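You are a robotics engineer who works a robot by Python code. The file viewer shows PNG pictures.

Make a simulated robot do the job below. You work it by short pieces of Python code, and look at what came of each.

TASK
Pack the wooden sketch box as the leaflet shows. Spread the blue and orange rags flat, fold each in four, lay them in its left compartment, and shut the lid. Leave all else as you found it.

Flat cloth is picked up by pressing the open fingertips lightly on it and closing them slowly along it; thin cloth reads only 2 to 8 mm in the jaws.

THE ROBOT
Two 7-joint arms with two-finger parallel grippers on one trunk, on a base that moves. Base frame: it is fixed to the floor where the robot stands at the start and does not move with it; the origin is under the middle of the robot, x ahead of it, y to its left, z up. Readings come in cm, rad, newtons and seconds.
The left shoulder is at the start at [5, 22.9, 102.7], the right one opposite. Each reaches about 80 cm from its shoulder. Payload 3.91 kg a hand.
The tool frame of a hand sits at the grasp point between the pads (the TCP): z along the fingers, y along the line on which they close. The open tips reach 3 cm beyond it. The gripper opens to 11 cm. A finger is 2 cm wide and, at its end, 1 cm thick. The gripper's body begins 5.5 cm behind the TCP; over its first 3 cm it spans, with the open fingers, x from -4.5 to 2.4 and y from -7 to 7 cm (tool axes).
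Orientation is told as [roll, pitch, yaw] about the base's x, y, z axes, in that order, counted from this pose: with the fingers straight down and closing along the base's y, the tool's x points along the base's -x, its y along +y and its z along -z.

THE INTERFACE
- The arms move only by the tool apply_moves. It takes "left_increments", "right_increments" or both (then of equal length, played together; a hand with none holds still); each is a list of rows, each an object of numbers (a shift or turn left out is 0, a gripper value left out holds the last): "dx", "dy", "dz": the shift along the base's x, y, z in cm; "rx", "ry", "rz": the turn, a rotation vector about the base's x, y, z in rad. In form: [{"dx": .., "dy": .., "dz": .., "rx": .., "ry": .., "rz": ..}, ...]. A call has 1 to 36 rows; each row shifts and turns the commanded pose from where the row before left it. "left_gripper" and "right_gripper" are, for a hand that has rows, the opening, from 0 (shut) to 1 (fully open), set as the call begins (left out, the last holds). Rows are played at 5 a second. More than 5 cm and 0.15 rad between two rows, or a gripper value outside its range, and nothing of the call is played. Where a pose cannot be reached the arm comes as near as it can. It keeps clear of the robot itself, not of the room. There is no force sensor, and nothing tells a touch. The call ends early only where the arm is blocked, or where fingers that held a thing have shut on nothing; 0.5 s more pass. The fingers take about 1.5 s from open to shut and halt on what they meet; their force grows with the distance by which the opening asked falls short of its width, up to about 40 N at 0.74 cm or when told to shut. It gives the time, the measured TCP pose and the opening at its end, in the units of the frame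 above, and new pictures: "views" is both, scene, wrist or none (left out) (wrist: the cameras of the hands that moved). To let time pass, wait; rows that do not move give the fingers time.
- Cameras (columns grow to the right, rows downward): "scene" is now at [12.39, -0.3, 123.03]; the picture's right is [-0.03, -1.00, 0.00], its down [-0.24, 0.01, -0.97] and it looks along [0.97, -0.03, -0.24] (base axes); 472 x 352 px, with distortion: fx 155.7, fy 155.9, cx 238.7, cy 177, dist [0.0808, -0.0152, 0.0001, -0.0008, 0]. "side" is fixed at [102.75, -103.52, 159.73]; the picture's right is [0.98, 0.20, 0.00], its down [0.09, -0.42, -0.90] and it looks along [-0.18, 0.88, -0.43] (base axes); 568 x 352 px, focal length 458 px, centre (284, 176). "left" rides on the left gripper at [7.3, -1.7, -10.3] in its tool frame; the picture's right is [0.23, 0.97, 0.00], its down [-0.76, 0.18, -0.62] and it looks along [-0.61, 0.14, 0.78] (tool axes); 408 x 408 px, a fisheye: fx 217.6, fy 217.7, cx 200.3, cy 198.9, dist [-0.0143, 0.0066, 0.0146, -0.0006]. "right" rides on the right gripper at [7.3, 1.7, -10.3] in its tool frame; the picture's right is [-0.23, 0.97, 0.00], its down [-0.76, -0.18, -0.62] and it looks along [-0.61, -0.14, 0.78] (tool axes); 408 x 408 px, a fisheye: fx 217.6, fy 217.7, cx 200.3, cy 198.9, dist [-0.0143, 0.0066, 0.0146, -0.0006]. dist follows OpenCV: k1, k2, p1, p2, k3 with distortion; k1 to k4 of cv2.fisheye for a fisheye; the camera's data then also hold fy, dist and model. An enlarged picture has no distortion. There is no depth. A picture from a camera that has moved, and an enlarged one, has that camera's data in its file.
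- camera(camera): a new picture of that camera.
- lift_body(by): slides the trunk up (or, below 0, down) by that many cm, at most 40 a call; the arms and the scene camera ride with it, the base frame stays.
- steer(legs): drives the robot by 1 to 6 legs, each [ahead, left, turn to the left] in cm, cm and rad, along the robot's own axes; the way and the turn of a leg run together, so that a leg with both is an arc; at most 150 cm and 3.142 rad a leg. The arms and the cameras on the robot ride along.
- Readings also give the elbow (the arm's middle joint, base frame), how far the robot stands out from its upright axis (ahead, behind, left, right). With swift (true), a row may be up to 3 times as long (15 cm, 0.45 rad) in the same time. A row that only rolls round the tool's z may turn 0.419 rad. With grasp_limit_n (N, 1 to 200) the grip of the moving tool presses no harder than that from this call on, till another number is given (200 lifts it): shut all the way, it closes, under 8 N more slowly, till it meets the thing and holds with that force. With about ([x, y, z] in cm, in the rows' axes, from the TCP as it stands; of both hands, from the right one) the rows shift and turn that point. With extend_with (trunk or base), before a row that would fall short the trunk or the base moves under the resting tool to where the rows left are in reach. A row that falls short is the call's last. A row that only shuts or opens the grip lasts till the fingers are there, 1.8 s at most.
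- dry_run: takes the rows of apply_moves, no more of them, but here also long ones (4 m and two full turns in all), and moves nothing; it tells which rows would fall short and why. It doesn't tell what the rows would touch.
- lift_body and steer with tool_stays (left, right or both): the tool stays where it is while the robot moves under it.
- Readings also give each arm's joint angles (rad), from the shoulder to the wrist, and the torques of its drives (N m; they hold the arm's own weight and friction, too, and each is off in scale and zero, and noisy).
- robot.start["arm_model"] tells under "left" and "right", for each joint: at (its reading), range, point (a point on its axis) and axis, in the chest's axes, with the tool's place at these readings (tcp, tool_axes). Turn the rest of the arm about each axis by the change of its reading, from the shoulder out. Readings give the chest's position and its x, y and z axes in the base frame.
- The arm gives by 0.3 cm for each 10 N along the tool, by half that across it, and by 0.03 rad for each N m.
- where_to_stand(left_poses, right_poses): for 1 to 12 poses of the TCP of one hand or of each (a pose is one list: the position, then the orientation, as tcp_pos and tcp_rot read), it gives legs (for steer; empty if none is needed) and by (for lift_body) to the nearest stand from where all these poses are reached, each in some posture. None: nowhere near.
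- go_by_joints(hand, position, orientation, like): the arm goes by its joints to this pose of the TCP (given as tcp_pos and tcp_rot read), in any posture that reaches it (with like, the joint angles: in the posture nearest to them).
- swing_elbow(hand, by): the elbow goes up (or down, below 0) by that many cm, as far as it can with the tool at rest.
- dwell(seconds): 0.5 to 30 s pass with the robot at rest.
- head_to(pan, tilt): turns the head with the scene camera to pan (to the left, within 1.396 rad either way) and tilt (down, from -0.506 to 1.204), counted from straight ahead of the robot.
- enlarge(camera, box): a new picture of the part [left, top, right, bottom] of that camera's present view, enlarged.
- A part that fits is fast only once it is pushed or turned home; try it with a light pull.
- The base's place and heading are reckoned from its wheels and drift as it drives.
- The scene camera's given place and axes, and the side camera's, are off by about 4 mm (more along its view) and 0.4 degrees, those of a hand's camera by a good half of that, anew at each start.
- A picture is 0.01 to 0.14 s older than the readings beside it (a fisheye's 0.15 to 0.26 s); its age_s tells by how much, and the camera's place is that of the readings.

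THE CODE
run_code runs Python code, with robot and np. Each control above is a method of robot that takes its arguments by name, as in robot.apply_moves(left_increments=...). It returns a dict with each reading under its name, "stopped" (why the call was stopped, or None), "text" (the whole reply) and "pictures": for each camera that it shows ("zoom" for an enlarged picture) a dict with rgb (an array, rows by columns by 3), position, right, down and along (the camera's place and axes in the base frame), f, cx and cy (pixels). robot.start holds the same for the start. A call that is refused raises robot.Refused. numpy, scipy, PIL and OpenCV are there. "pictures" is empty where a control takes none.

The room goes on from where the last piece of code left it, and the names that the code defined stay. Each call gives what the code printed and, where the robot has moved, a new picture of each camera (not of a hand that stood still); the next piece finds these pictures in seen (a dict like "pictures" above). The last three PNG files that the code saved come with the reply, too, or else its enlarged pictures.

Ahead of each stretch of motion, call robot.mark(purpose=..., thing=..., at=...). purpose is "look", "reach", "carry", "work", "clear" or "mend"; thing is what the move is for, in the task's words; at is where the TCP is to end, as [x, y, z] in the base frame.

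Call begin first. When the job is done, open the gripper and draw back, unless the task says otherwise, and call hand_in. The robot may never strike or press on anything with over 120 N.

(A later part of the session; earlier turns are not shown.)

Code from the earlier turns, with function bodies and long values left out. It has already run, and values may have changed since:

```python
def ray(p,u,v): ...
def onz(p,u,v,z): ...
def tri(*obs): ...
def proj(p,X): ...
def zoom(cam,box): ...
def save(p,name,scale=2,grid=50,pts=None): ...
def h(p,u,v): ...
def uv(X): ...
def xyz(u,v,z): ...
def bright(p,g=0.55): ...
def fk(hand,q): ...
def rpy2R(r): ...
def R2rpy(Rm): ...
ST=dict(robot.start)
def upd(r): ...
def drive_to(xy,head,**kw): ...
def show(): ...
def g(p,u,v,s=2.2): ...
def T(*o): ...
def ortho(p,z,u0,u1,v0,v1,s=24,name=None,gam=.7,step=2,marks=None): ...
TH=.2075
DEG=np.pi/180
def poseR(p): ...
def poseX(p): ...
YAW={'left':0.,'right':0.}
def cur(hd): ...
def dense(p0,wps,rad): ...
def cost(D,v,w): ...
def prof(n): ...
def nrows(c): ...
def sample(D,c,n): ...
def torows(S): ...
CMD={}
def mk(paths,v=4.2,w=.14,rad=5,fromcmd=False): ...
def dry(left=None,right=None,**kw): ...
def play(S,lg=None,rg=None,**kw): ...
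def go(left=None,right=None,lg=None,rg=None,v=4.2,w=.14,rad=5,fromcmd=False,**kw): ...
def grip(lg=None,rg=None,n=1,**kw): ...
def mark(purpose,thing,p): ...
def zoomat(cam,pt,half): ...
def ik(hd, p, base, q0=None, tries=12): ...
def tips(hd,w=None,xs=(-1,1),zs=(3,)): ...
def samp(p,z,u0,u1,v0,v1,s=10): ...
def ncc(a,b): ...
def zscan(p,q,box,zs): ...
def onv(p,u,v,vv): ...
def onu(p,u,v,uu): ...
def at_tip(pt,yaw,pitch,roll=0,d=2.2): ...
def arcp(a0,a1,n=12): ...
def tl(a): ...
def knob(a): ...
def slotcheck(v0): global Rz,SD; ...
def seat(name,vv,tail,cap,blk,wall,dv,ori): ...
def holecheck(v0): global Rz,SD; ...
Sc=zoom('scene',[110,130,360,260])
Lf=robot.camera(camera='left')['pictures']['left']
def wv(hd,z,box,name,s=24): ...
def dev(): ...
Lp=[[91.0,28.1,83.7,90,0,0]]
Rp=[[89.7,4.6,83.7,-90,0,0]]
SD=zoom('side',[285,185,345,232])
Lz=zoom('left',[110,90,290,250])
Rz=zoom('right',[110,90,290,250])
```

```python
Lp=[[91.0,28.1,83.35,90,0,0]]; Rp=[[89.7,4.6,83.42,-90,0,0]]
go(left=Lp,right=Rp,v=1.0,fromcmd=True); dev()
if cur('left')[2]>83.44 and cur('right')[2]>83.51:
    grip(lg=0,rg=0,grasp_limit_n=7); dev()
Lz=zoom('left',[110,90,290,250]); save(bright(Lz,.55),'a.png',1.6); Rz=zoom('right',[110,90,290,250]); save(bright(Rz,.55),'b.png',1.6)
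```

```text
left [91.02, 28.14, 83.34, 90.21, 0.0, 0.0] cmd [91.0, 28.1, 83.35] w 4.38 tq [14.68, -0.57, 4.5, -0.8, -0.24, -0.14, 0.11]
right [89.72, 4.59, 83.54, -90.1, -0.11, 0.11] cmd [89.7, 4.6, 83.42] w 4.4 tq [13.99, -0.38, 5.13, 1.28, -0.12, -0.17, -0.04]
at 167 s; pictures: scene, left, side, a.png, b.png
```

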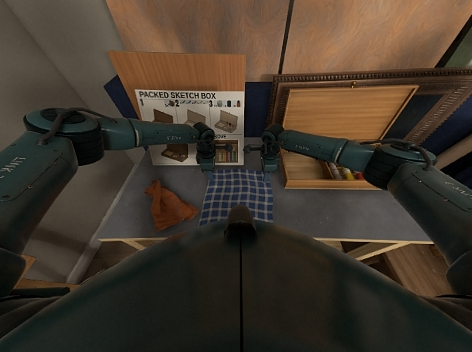

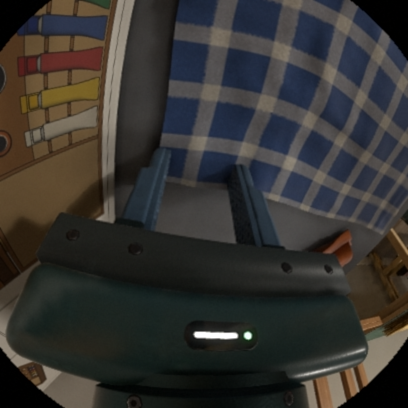

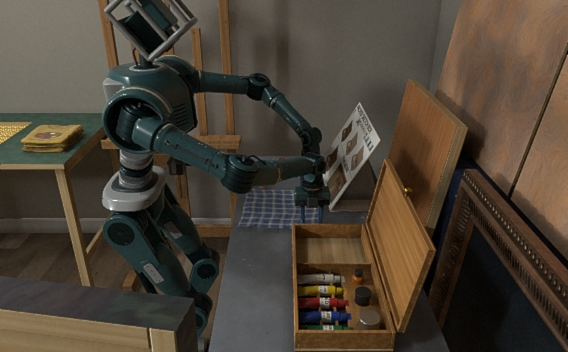

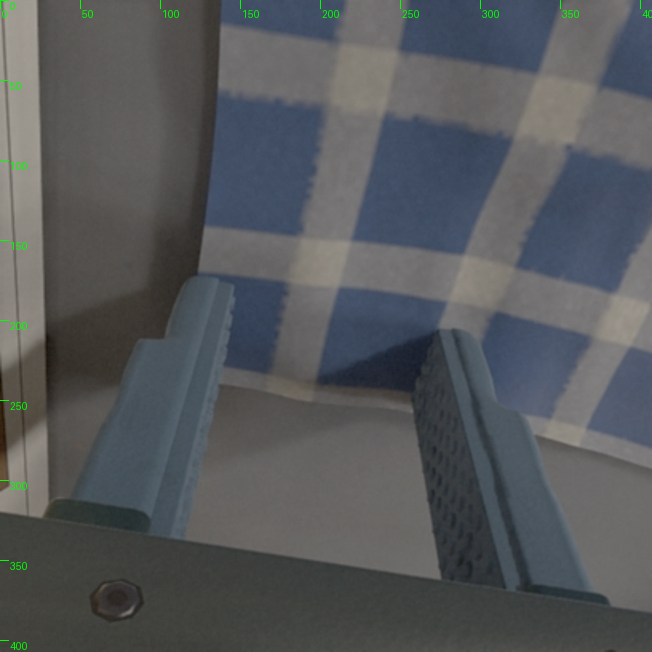

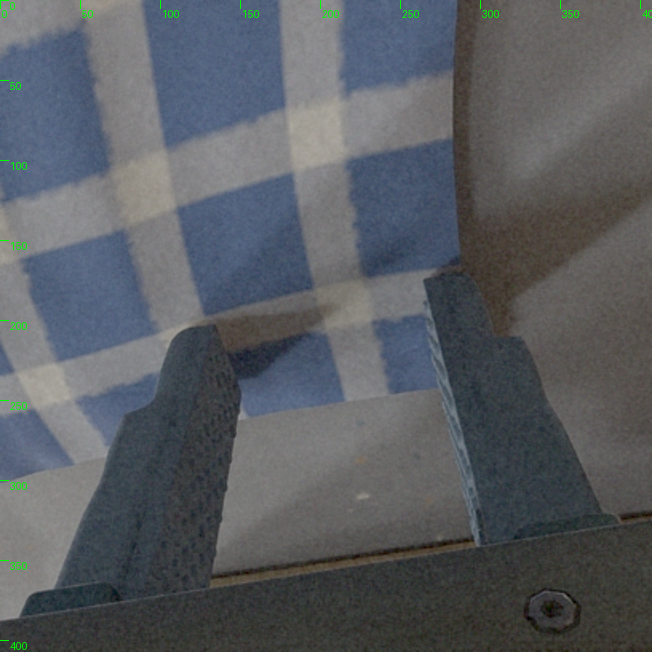

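```python
Lp=[[91.0,28.1,83.0,90,0,0]]; Rp=[[89.7,4.6,83.12,-90,0,0]]
go(left=Lp,right=Rp,v=1.0,fromcmd=True); dev()
```

```text
left [91.02, 28.14, 83.3, 90.21, 0.0, -0.11] cmd [91.0, 28.1, 83.0] w 4.38 tq [12.21, -0.93, 3.69, -1.1, -0.3, -0.37, 0.09]
right [89.71, 4.6, 83.3, -90.1, -0.11, 0.17] cmd [89.7, 4.6, 83.12] w 4.4 tq [13.0, -0.35, 4.58, 0.96, -0.04, -0.1, -0.04]
at 167 s; pictures: scene, side
```

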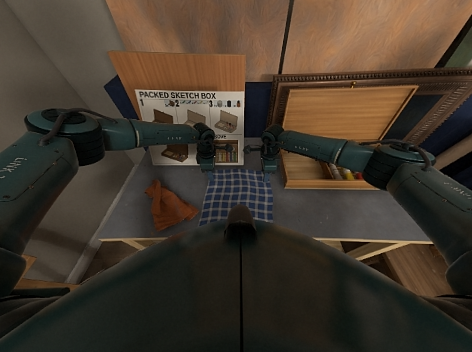

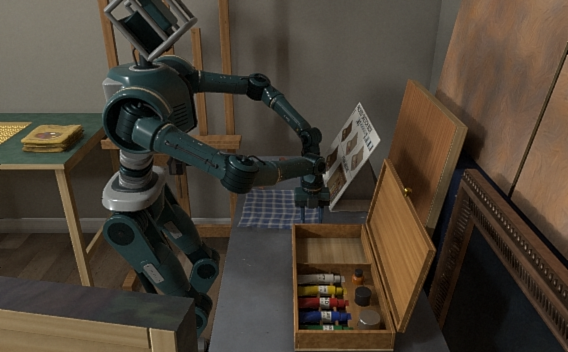

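```python
mark('work','blue rag',Rp[-1])
grip(lg=0,rg=0,grasp_limit_n=7); dev()
def wz(n=1.6,box=(110,70,290,250)):
    global Lz,Rz
    Lz=zoom('left',box); save(bright(Lz,.55),'a.png',n); Rz=zoom('right',box); save(bright(Rz,.55),'b.png',n)
wz()
```

```text
widths 0.28 0.28
left [91.11, 28.09, 83.28, 90.33, 0.17, -0.34] cmd [91.0, 28.1, 83.0] w 0.28 tq [12.05, 0.17, 2.94, -0.57, -0.08, 0.2, 0.09]
right [89.7, 4.64, 83.3, -90.1, 0.0, -0.29] cmd [89.7, 4.6, 83.12] w 0.28 tq [13.33, -0.19, 4.62, 1.31, -0.04, 0.09, -0.02]
at 171 s; pictures: scene, right, left, side, a.png, b.png
```

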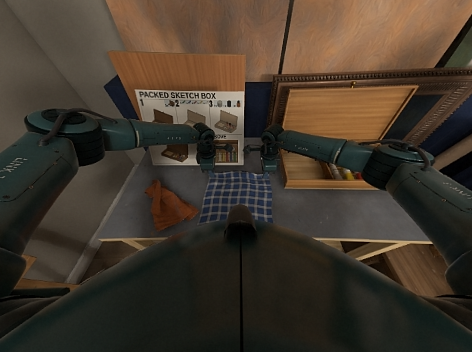

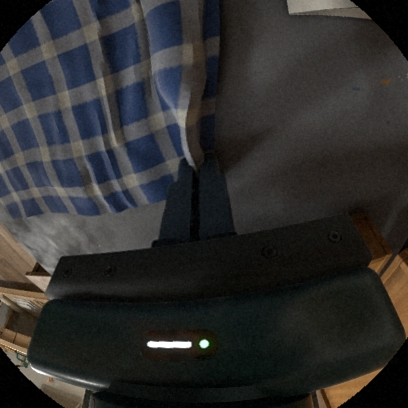

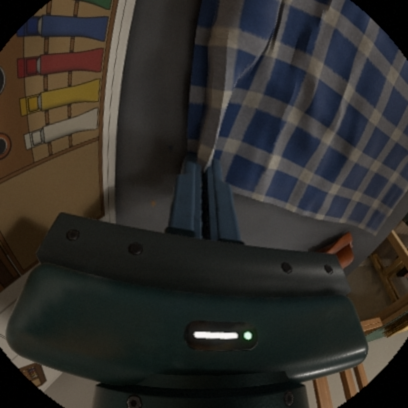

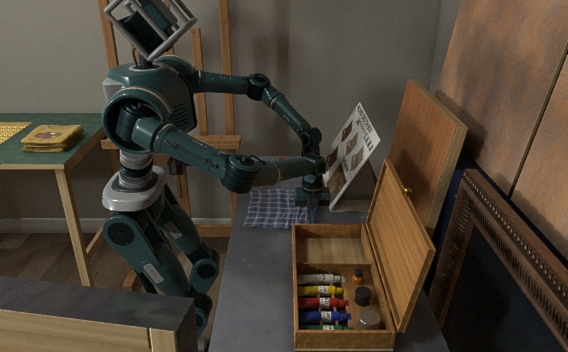

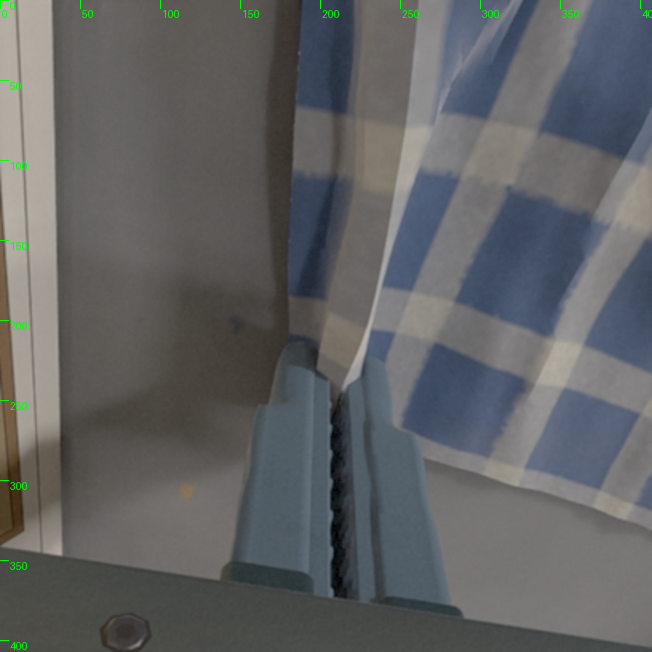

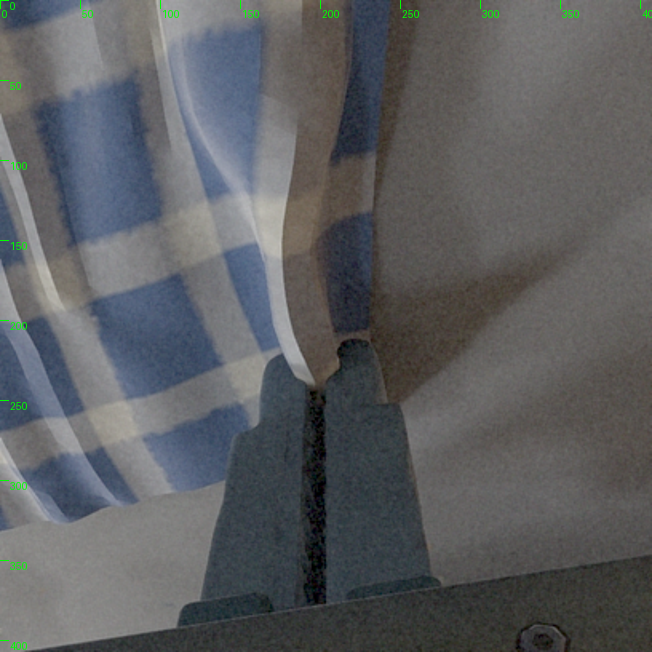

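```python
OFF=np.array([1.6,0.0])
SD=zoom('side',[228,165,338,240]); save(bright(SD,.6),'a.png',1.7)
PL=wv('left',80.7,(60,100,8,38),'b.png',22); PR=wv('right',80.7,(60,100,-4,26),'c.png',22)
```

```text
at 171 s; pictures: a.png, b.png, c.png
```

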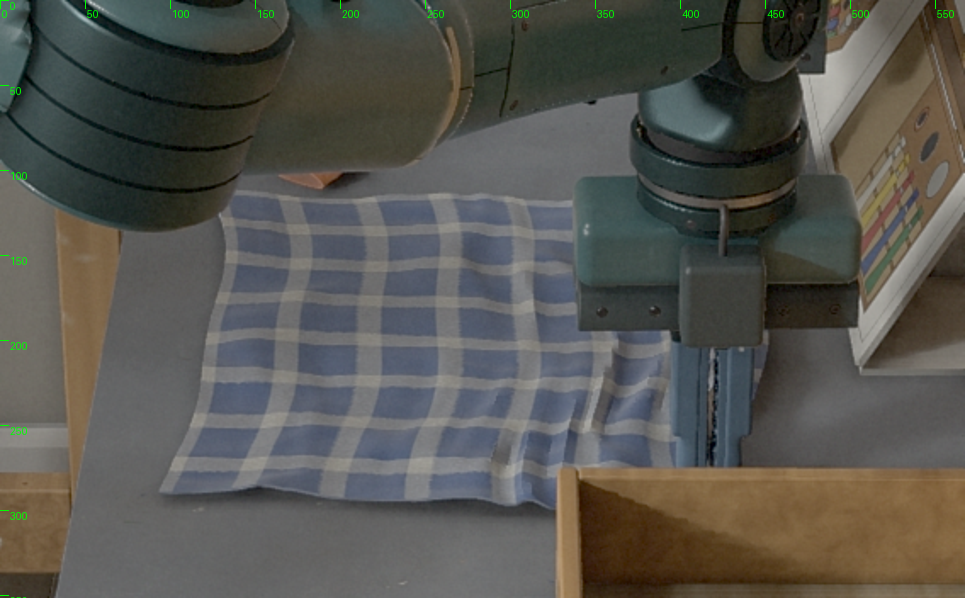

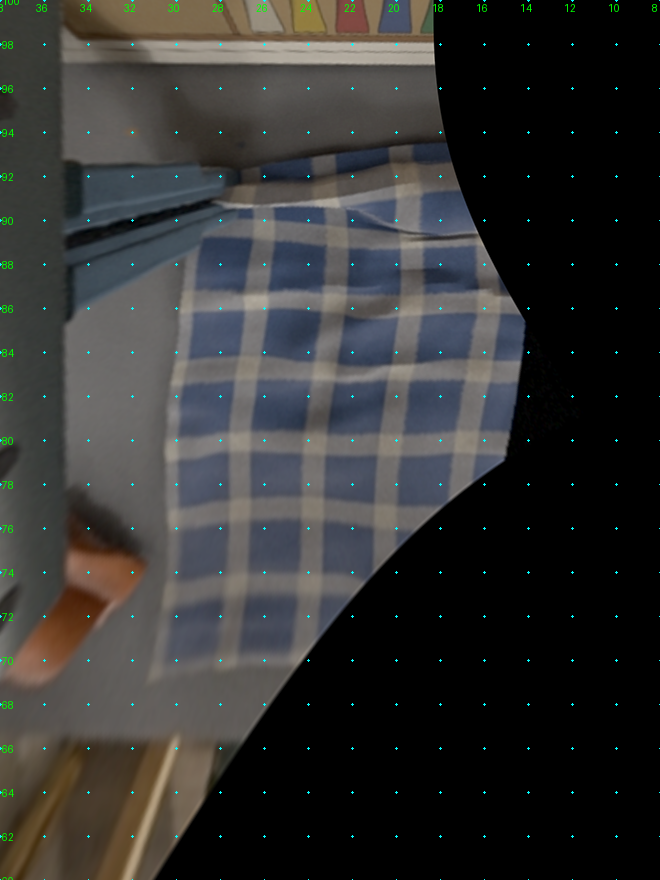

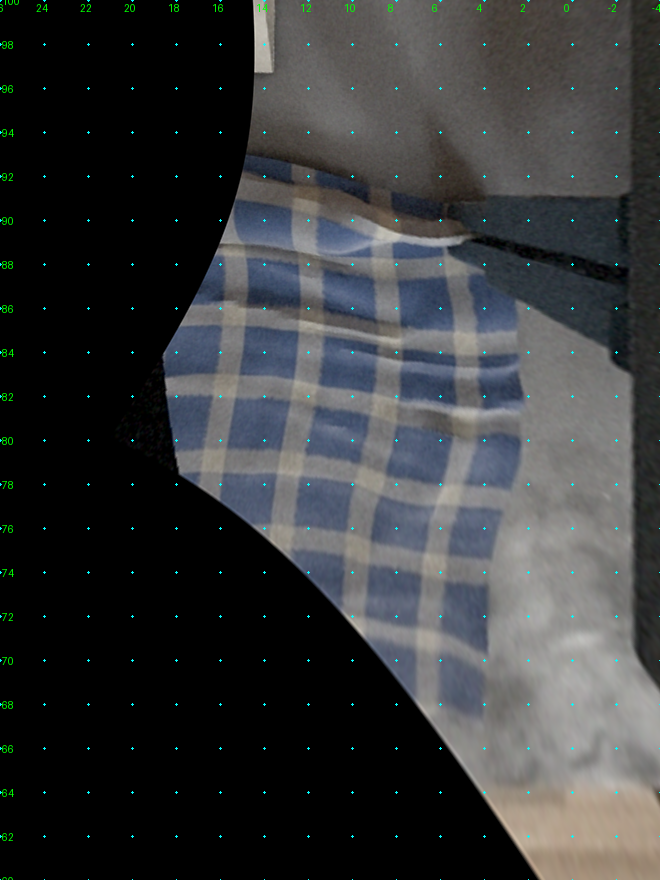

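```python
for n,px in dict(FR=(160,491),F2=(203,385),FL=(221,215)).items(): print(n,uv(onz(*g(SD,*px,1.7),81.1))+[1.6,0,0])
ZT=80.3   # table height as the hands feel it
def tp(u,v,hh,yaw,pitch=0,roll=0): return at_tip((u,v,ZT+hh),yaw,pitch,roll,3.0)
Lp=[tp(90,28.2,2.5,90,0,-3),tp(86.5,28.5,6.2,90,0,-10),tp(82.5,28.8,7.6,90,0,-16),tp(78.5,29.1,6.0,90,0,-22),tp(74.6,29.3,1.7,90,0,-25)]
Rp=[tp(88.7,4.65,2.5,-90,0,3),tp(85.2,4.9,6.2,-90,0,10),tp(81.3,5.2,7.6,-90,0,16),tp(77.3,5.4,6.0,-90,0,22),tp(73.4,5.6,1.7,-90,0,25)]
r=dry(left=Lp,right=Rp,v=1.8,rad=2)
if 'every row' in r['text']:
    mark('work','blue rag',Rp[-1]); go(left=Lp,right=Rp,v=1.8,rad=2,lg=0,rg=0,grasp_limit_n=15); dev()
    SD=zoom('side',[225,170,325,240]); save(bright(SD,.6),'c.png',1.7)
    wz(2,(60,10,340,290))
```

```text
FR [68.01  3.71 81.1 ]
F2 [69.18 12.17 81.1 ]
FL [68.98 27.74 81.1 ]
15 rows: every row is in reach
left [73.18, 29.3, 84.43, 89.98, -0.29, -24.64] cmd [73.33, 29.3, 84.72] w 0.25 tq [10.37, 0.67, 3.88, 1.14, -0.42, 0.26, 0.05]
right [72.15, 5.65, 84.58, -89.87, 0.23, 25.21] cmd [72.13, 5.6, 84.72] w 0.25 tq [9.24, 0.94, 4.46, 2.8, -0.46, 0.18, -0.03]
at 175 s; pictures: scene, right, left, side, c.png, a.png, b.png
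```

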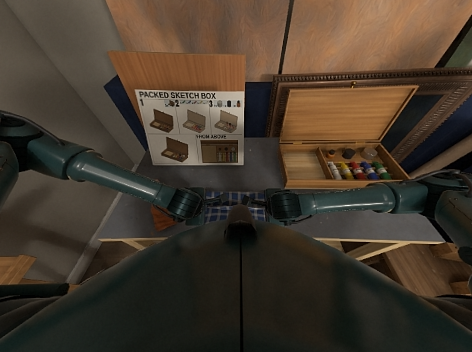

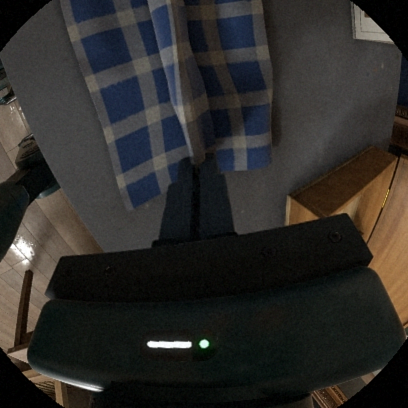

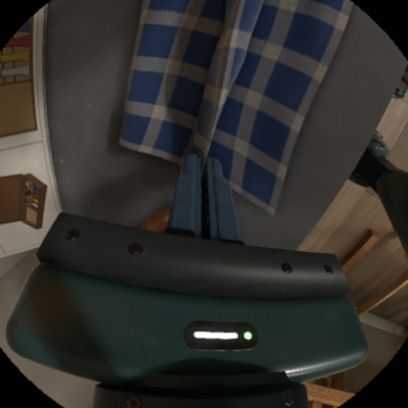

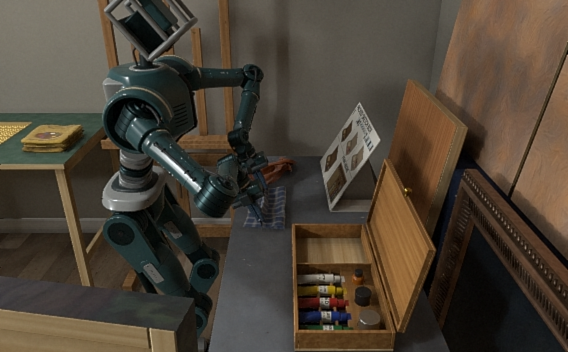

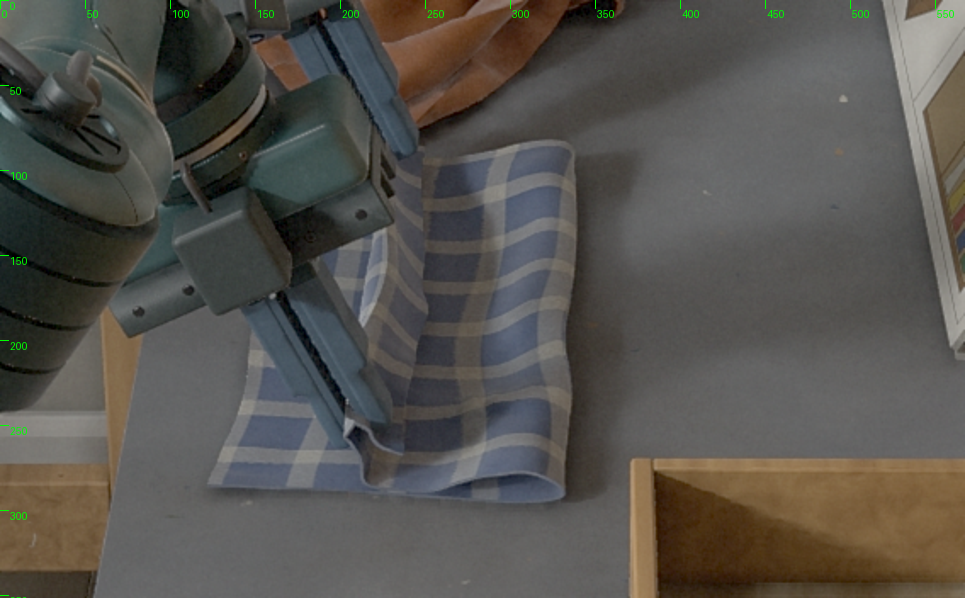

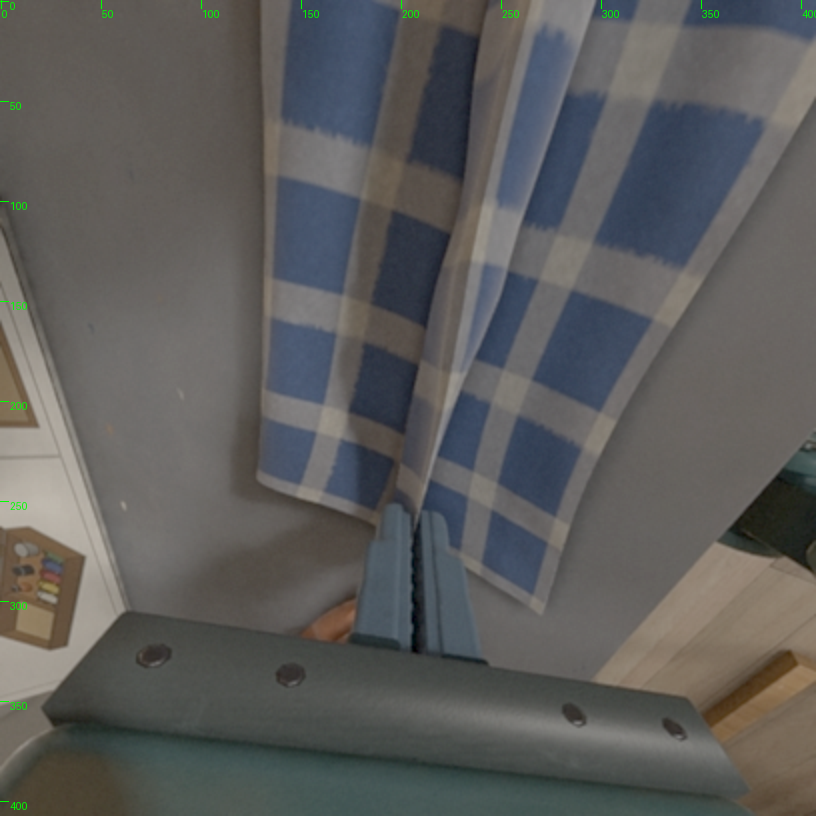

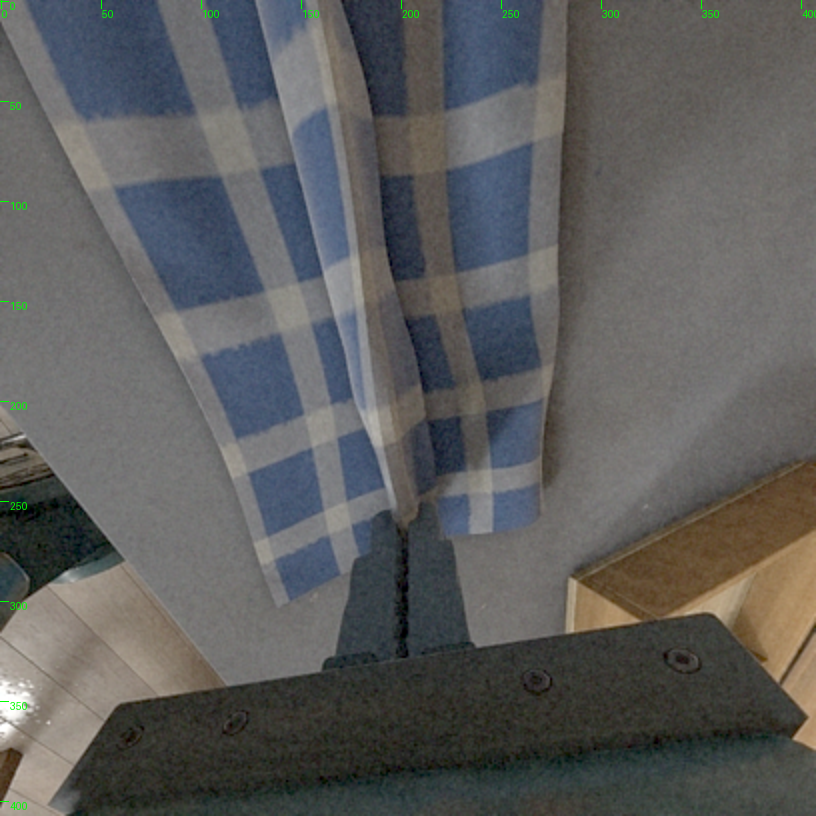

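```python
Lp=[tp(73.6,29.3,2.0,90,0,-25)]; Rp=[tp(72.4,5.6,1.9,-90,0,25)]
go(left=Lp,right=Rp,v=1.2); grip(lg=3.2,rg=3.2); dev()
SD=zoom('side',[225,170,325,240]); save(bright(SD,.6),'c.png',1.7)
wz(1.6,(60,10,340,290))
```

```text
widths 3.15 3.15
left [72.36, 29.34, 85.03, 89.93, 0.29, -25.1] cmd [72.33, 29.3, 85.02] w 3.15 tq [9.67, 0.22, 3.84, 1.82, -0.68, -0.01, 0.08]
right [71.19, 5.53, 84.91, -89.81, -0.23, 25.1] cmd [71.13, 5.6, 84.92] w 3.15 tq [9.26, 0.32, 4.48, 3.17, -0.5, -0.01, 0.0]
at 179 s; pictures: scene, right, left, side, c.png, a.png, b.png
```

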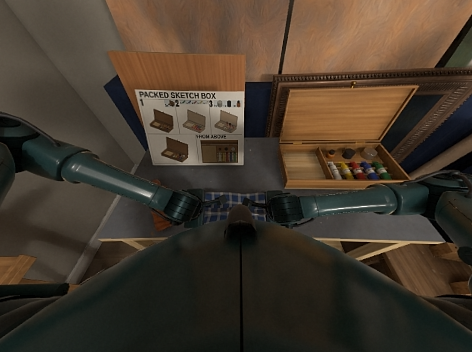

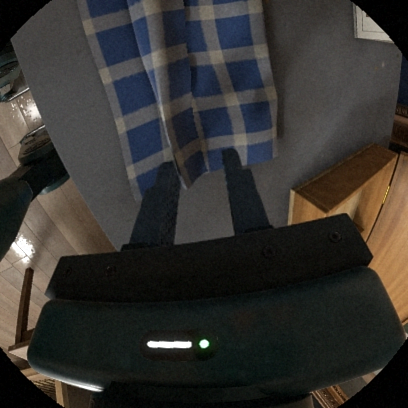

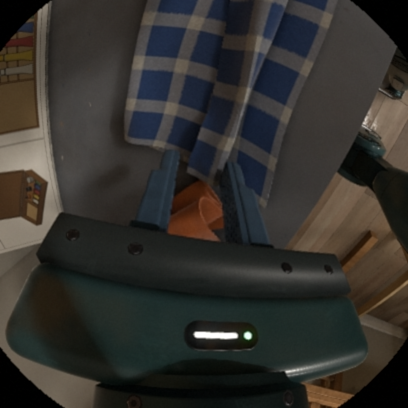

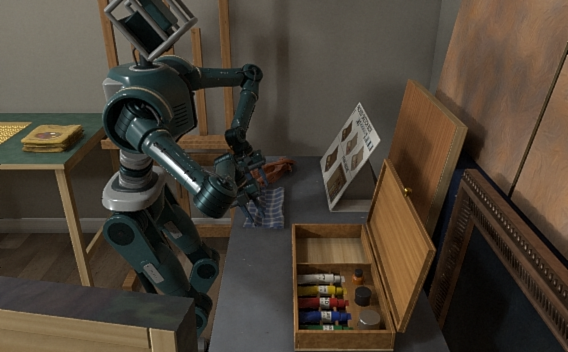

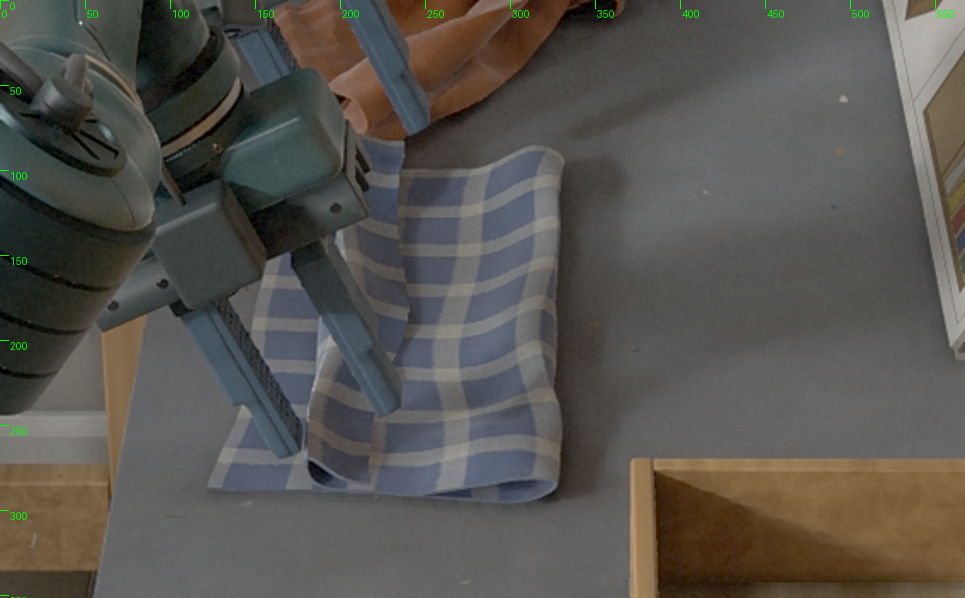

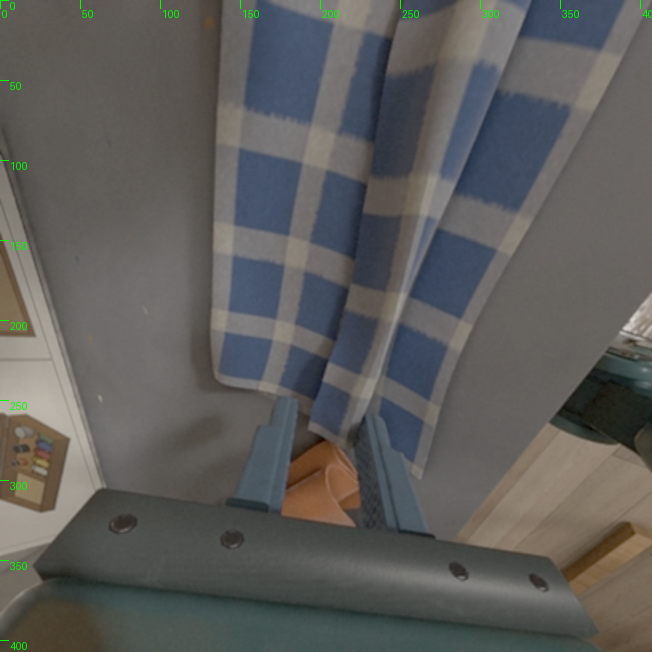

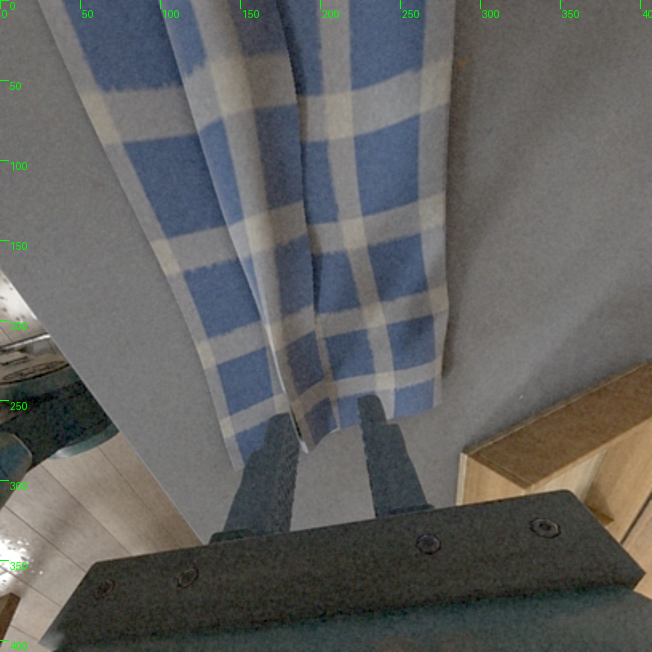

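```python
L1=[tp(73.2,28.6,3.0,90,0,-12),tp(72.6,28.0,2.2,90,0,0),tp(72.4,28.0,.45,90,0,0)]
R1=[tp(72.2,6.3,3.0,-90,0,12),tp(71.9,6.9,2.2,-90,0,0),tp(71.7,6.9,.45,-90,0,0)]
L2=[tp(65.6,28.3,.45,90,0,0),tp(64.3,28.4,1.6,90,0,0)]; R2=[tp(64.7,6.7,.45,-90,0,0),tp(63.4,6.6,1.6,-90,0,0)]
r=dry(left=L1+L2,right=R1+R2,v=1.5,rad=1)
if 'every row' in r['text']:
    mark('work','blue rag',R1[-1]); go(left=L1,right=R1,v=1.0,rad=1,lg=8,rg=8); dev()
    SD=zoom('side',[225,170,325,240]); save(bright(SD,.6),'c.png',1.7)
    wz(1.6,(60,10,340,290))
```

```text
12 rows: every row is in reach
left [72.42, 28.05, 83.73, 90.04, -0.29, 0.0] cmd [72.4, 28.0, 83.75] w 8.03 tq [11.29, -0.09, 4.64, 1.03, -0.27, -0.09, 0.14]
right [71.66, 6.96, 83.77, -90.21, 0.11, -0.23] cmd [71.7, 6.9, 83.75] w 8.0 tq [10.0, 0.92, 4.94, 2.67, -0.19, -0.04, 0.05]
at 181 s; pictures: scene, right, left, side, c.png, a.png, b.png
```

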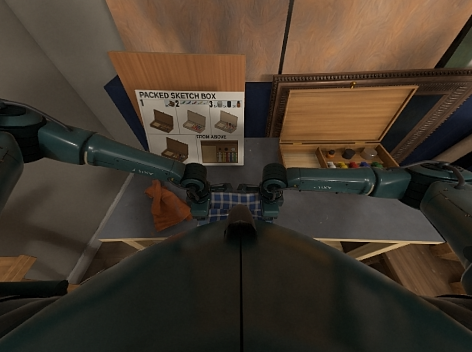

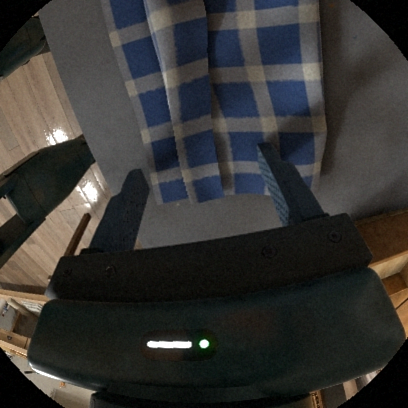

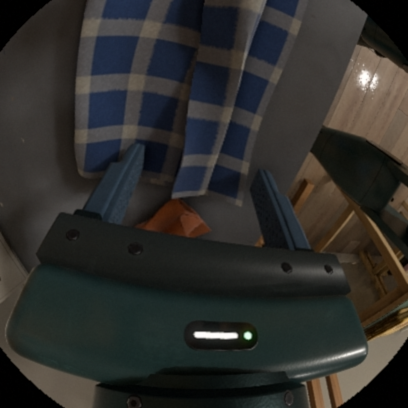

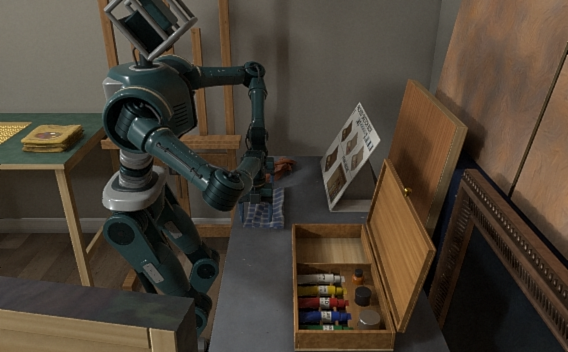

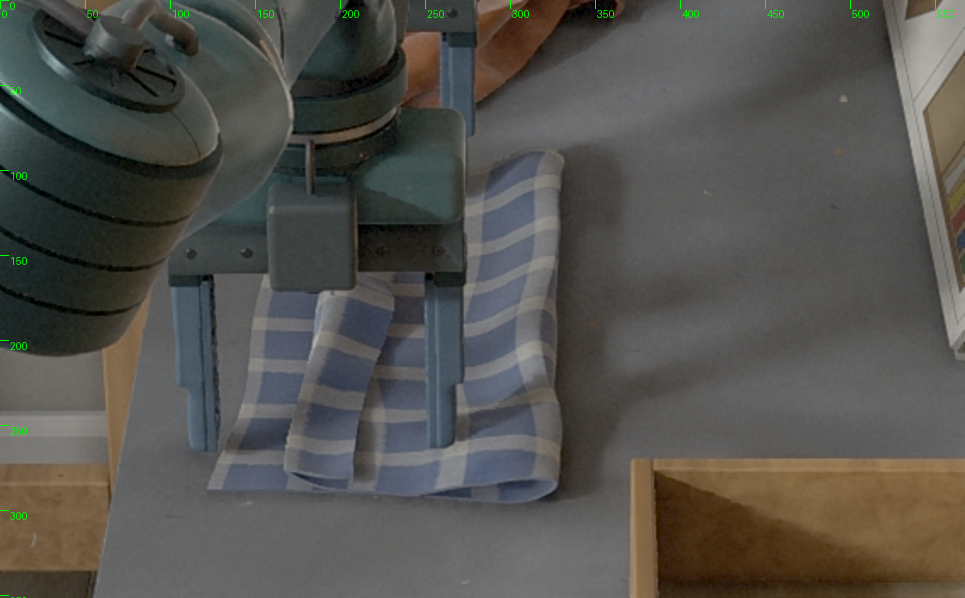

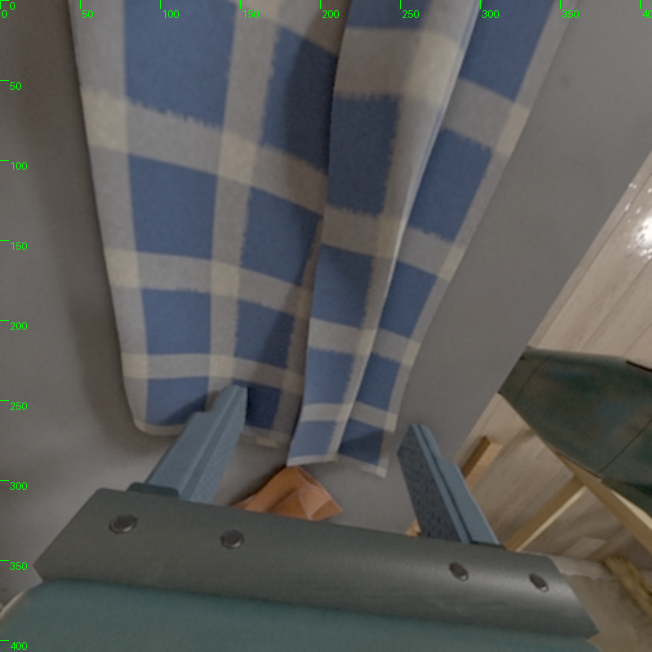

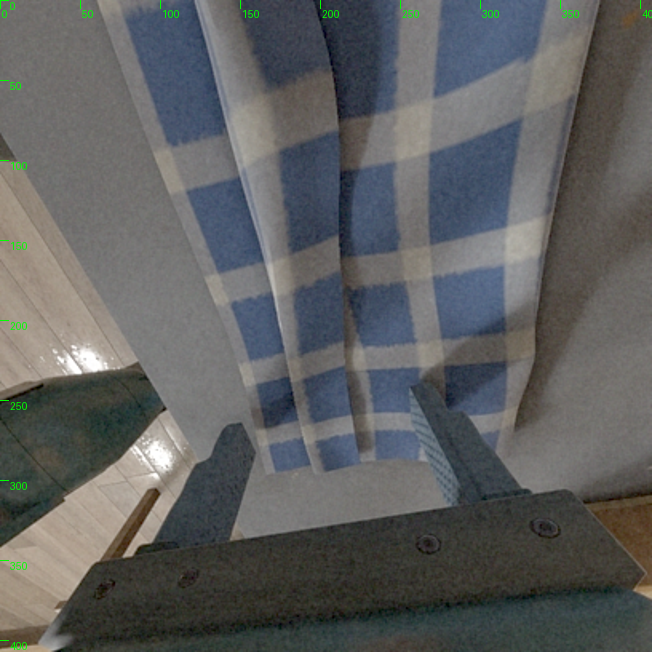

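```python
L2=[tp(65.0,28.3,.5,90,0,0),tp(63.8,28.4,1.6,90,0,0)]; R2=[tp(64.1,6.7,.5,-90,0,0),tp(62.9,6.6,1.6,-90,0,0)]
mark('work','blue rag',R2[-1]); go(left=L2,right=R2,v=1.3,rad=.6); dev()
SD=zoom('side',[215,170,315,240]); save(bright(SD,.6),'c.png',1.7)
wz(1.6,(100,10,400,290))
```

```text
left [63.78, 28.37, 84.91, 90.04, 0.23, -0.11] cmd [63.8, 28.4, 84.9] w 8.03 tq [9.74, 0.04, 3.98, 1.99, -0.13, -0.12, 0.06]
right [62.87, 6.52, 84.89, -89.7, 0.0, 0.0] cmd [62.9, 6.6, 84.9] w 8.0 tq [9.1, 0.27, 4.32, 2.85, -0.05, -0.07, -0.06]
at 183 s; pictures: scene, right, left, side, c.png, a.png, b.png
```

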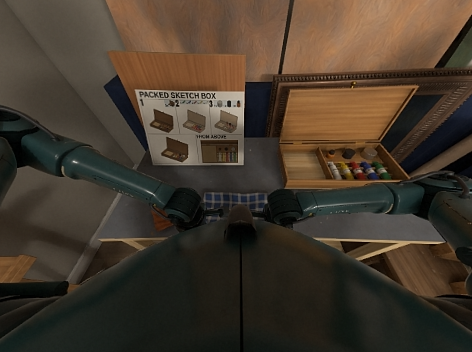

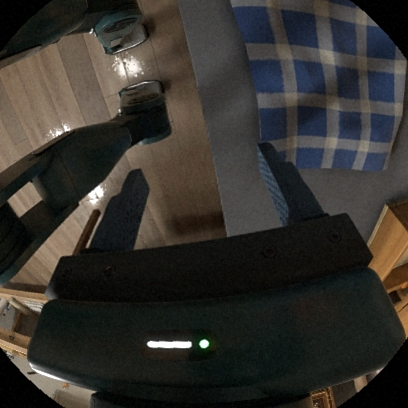

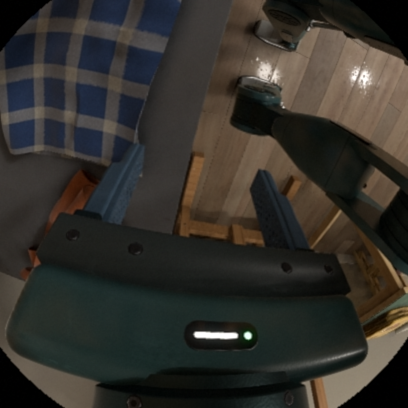

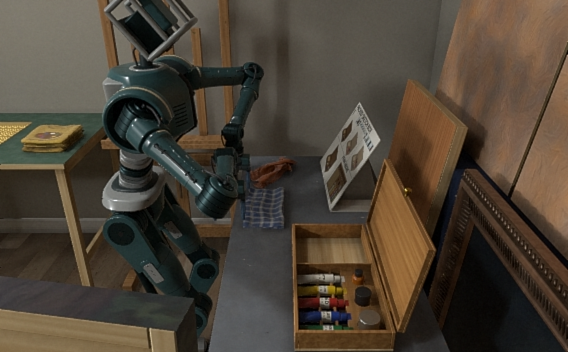

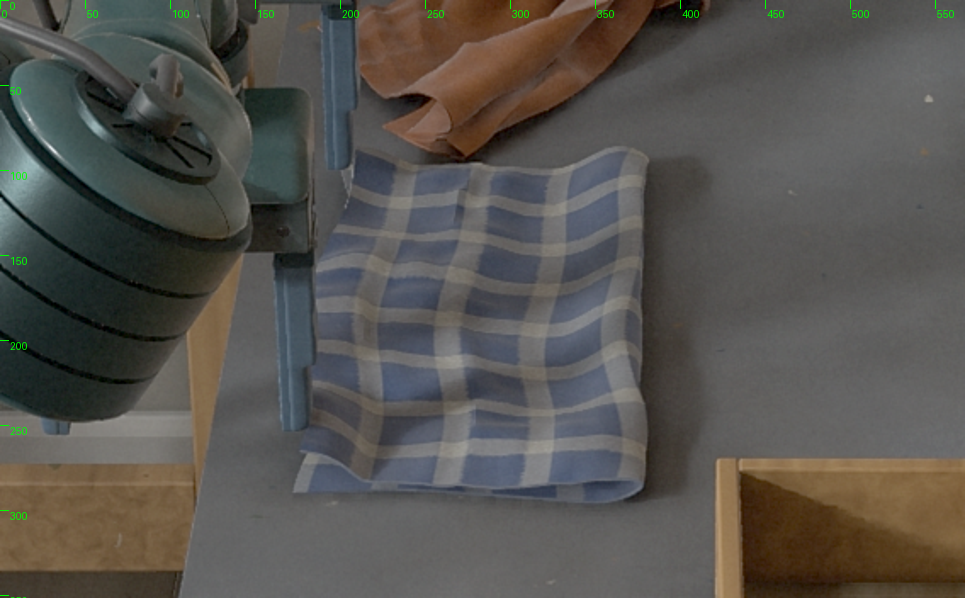

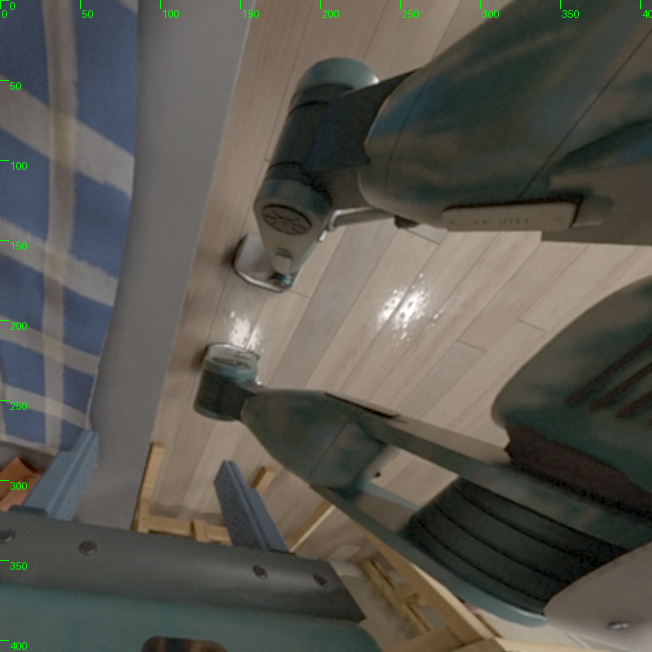

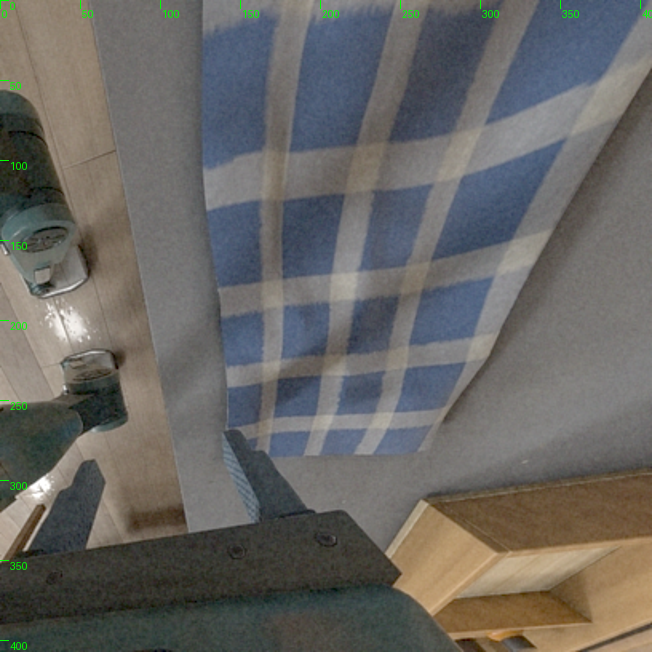

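```python
def emu(paths,base):
    b=ST['robot x, y, heading']; b0=uv([b[0],b[1],0])[:2]; h0=(b[2]-TH)/DEG; a=(h0-base[2])*DEG
    M=np.array([[np.cos(a),-np.sin(a)],[np.sin(a),np.cos(a)]])
    return {hd:[list(M@(np.array(p[:2])-base[:2])+b0)+[p[2],p[3]+a/DEG,p[4],p[5]] for p in P_] for hd,P_ in paths.items()}
def pair(cu,cv,hh,ang,roll=0,half=4.3,lp=22,rp=-8):
    # ang: direction from the left hand to the right hand; 0 = along +u, -90 = to the right
    d=np.array([np.cos(ang*DEG),np.sin(ang*DEG)])*half
    return tp(cu-d[0],cv-d[1],hh,180+ang,lp,roll), tp(cu+d[0],cv+d[1],hh,-180+ang,rp,roll)
print(uv(poseR([0,0,0,90,22,-15])[:,2]),uv(poseR([0,0,0,-270,-8,-15])[:,2]))
seq=[pair(74.5,17,6,0),pair(74.5,17,0.2,0),pair(74.5,17,15,0),pair(82,5,22,-45),pair(94,-13,22,-90,-10),pair(101.5,-13,15.5,-90,-15),pair(95,-13,9,-90,-14),pair(88.5,-13,2,-90,-12)]
paths=dict(left=[s[0] for s in seq],right=[s[1] for s in seq])
for base in [(37.5,7,-5),(37.5,2,0),(38,2,-8)]:
    print(base); dry(**emu(paths,np.array(base,float)),rad=2)
```

```text
[ 0.26 -0.36 -0.9 ] [ 0.26  0.13 -0.96]
(37.5, 7, -5)
35 rows: left hand would fall short: row 17 (row 17: joint 4 at its end (1 is at the shoulder); short by 2.1 cm and 0.017 rad; another posture of the arm reaches the last pose; with extend_with the robot looks for a place from which the rows are in reach)
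(37.5, 2, 0)
35 rows: left hand would fall short: row 16 (row 16: joint 4 at its end (1 is at the shoulder); short by 1.7 cm and 0.0 rad; another posture of the arm reaches the last pose; with extend_with the robot looks for a place from which the rows are in reach)
(38, 2, -8)
36 rows: left hand would fall short: row 12, 16, 17, 18 (row 12: joint 4 at its end (1 is at the shoulder); short by 0.7 cm and 0.14 rad; another posture of the arm reaches the last pose; with extend_with the robot looks for a place from which the rows are in reach)
right hand would fall short: row 9, 10 (row 9: the arm would meet the other arm; short by 2.6 cm and 0.122 rad; another posture of the arm reaches the last pose; with extend_with the robot looks for a place from which the rows are in reach)
at 183 s; pictures: scene, side
```

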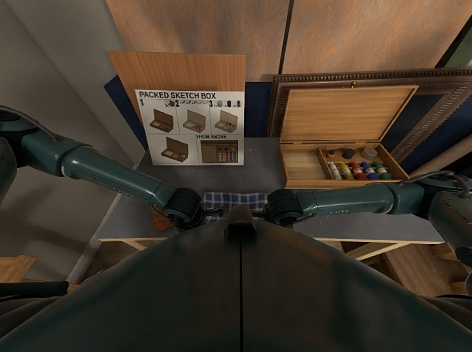

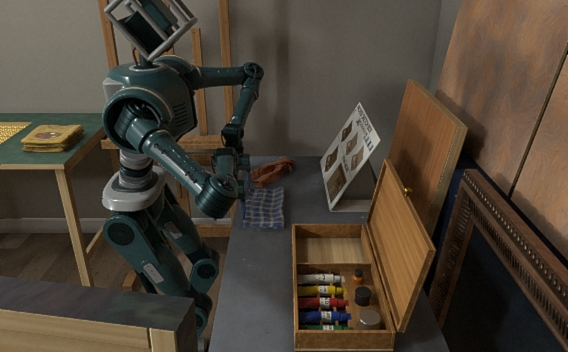

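```python
seq=[pair(74.5,17,6,0),pair(74.5,17,0.2,0),pair(75.5,17,7,0),pair(79,15,16,-10),pair(85,3,22,-55),pair(94,-13,22,-90,-15),pair(101.5,-13,15.5,-90,-18),pair(95,-13,9,-90,-14),pair(88.5,-13,2,-90,-12)]
paths=dict(left=[s[0] for s in seq],right=[s[1] for s in seq])
print('here'); dry(**paths,rad=2)
for base in [(37,9,-3),(37,6,0),(36.5,4,0)]:
    print(base); dry(**emu(paths,np.array(base,float)),rad=2)
    print(ik('left',seq[6][0],(base[0],base[1],119.7,base[2]))[-1],ik('right',seq[1][1],(base[0],base[1],119.7,base[2]))[-1])
```

```text
here
35 rows: left hand would fall short: row 28, 29, 30 (row 28: joint 2 at its end (1 is at the shoulder); short by 3.4 cm and 0.052 rad; the last pose is in reach with the trunk moved by -5.0 cm; with extend_with the robot looks for a place from which the rows are in reach)
(37, 9, -3)
35 rows: every row is in reach
61.0 54.4
(37, 6, 0)
35 rows: every row is in reach
60.7 55.2
(36.5, 4, 0)
35 rows: every row is in reach
60.2 56.8
at 183 s; pictures: scene, side
```

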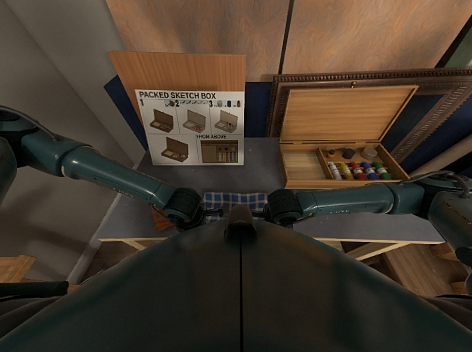

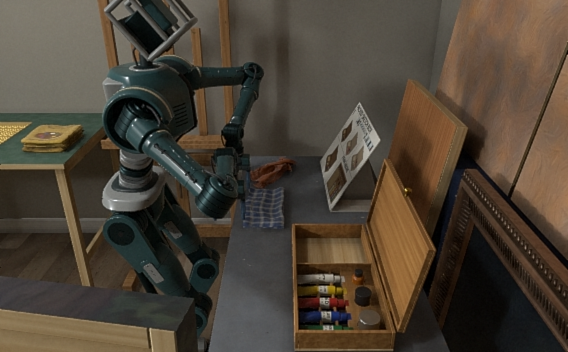

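```python
base=np.array([38,5,-3.]); l,r_=pair(74.5,17,7,0)
E_=emu(dict(left=[l],right=[r_]),base); print(np.round(E_['left'],1),np.round(E_['right'],1))
Lp=[tp(63.5,28.6,6.5,100,3,0),E_['left'][0]]; Rp=[tp(63,6.6,7,-100,0,0),tp(78,14,8.5,-165,-8,0),E_['right'][0]]
r=dry(left=Lp,right=Rp,rad=3)
if 'every row' in r['text']:
    mark('reach','blue rag',r_); go(left=Lp,right=Rp,rad=3,lg=4,rg=4)
    drive_to(xyz(38,5,0),TH-3*DEG); show()
    PL=wv('left',80.8,(60,90,0,34),'a.png',24); PR=wv('right',80.8,(60,90,0,34),'b.png',24)
    Sc=zoom('scene',[130,120,380,250]); ortho(Sc,81,58,108,-28,58,s=12,name='c.png',gam=.7)
```

```text
[[ 67.5  29.9  90.1 182.3  22.    0. ]] [[  77.6   30.3   90.3 -177.7   -8.     0. ]]
15 rows: every row is in reach
left uv [69.1  16.71 90.06] rot [0.003, 0.382, -2.943] w 4.17 q [1.333, 0.752, -1.911, 2.47, -2.447, 1.513, 1.881] el [ 68.4   45.79 113.51]
right uv [79.24 16.71 90.26] rot [-0.002, -0.145, -2.939] w 3.98 q [1.166, -0.246, -1.375, 1.059, -1.923, 1.674, 1.213] el [ 69.33 -10.51 108.5 ]
base [ 38.16   4.72 119.79] -0.059 t 188.2
at 188 s; pictures: scene, right, left, side, a.png, b.png, c.png
```

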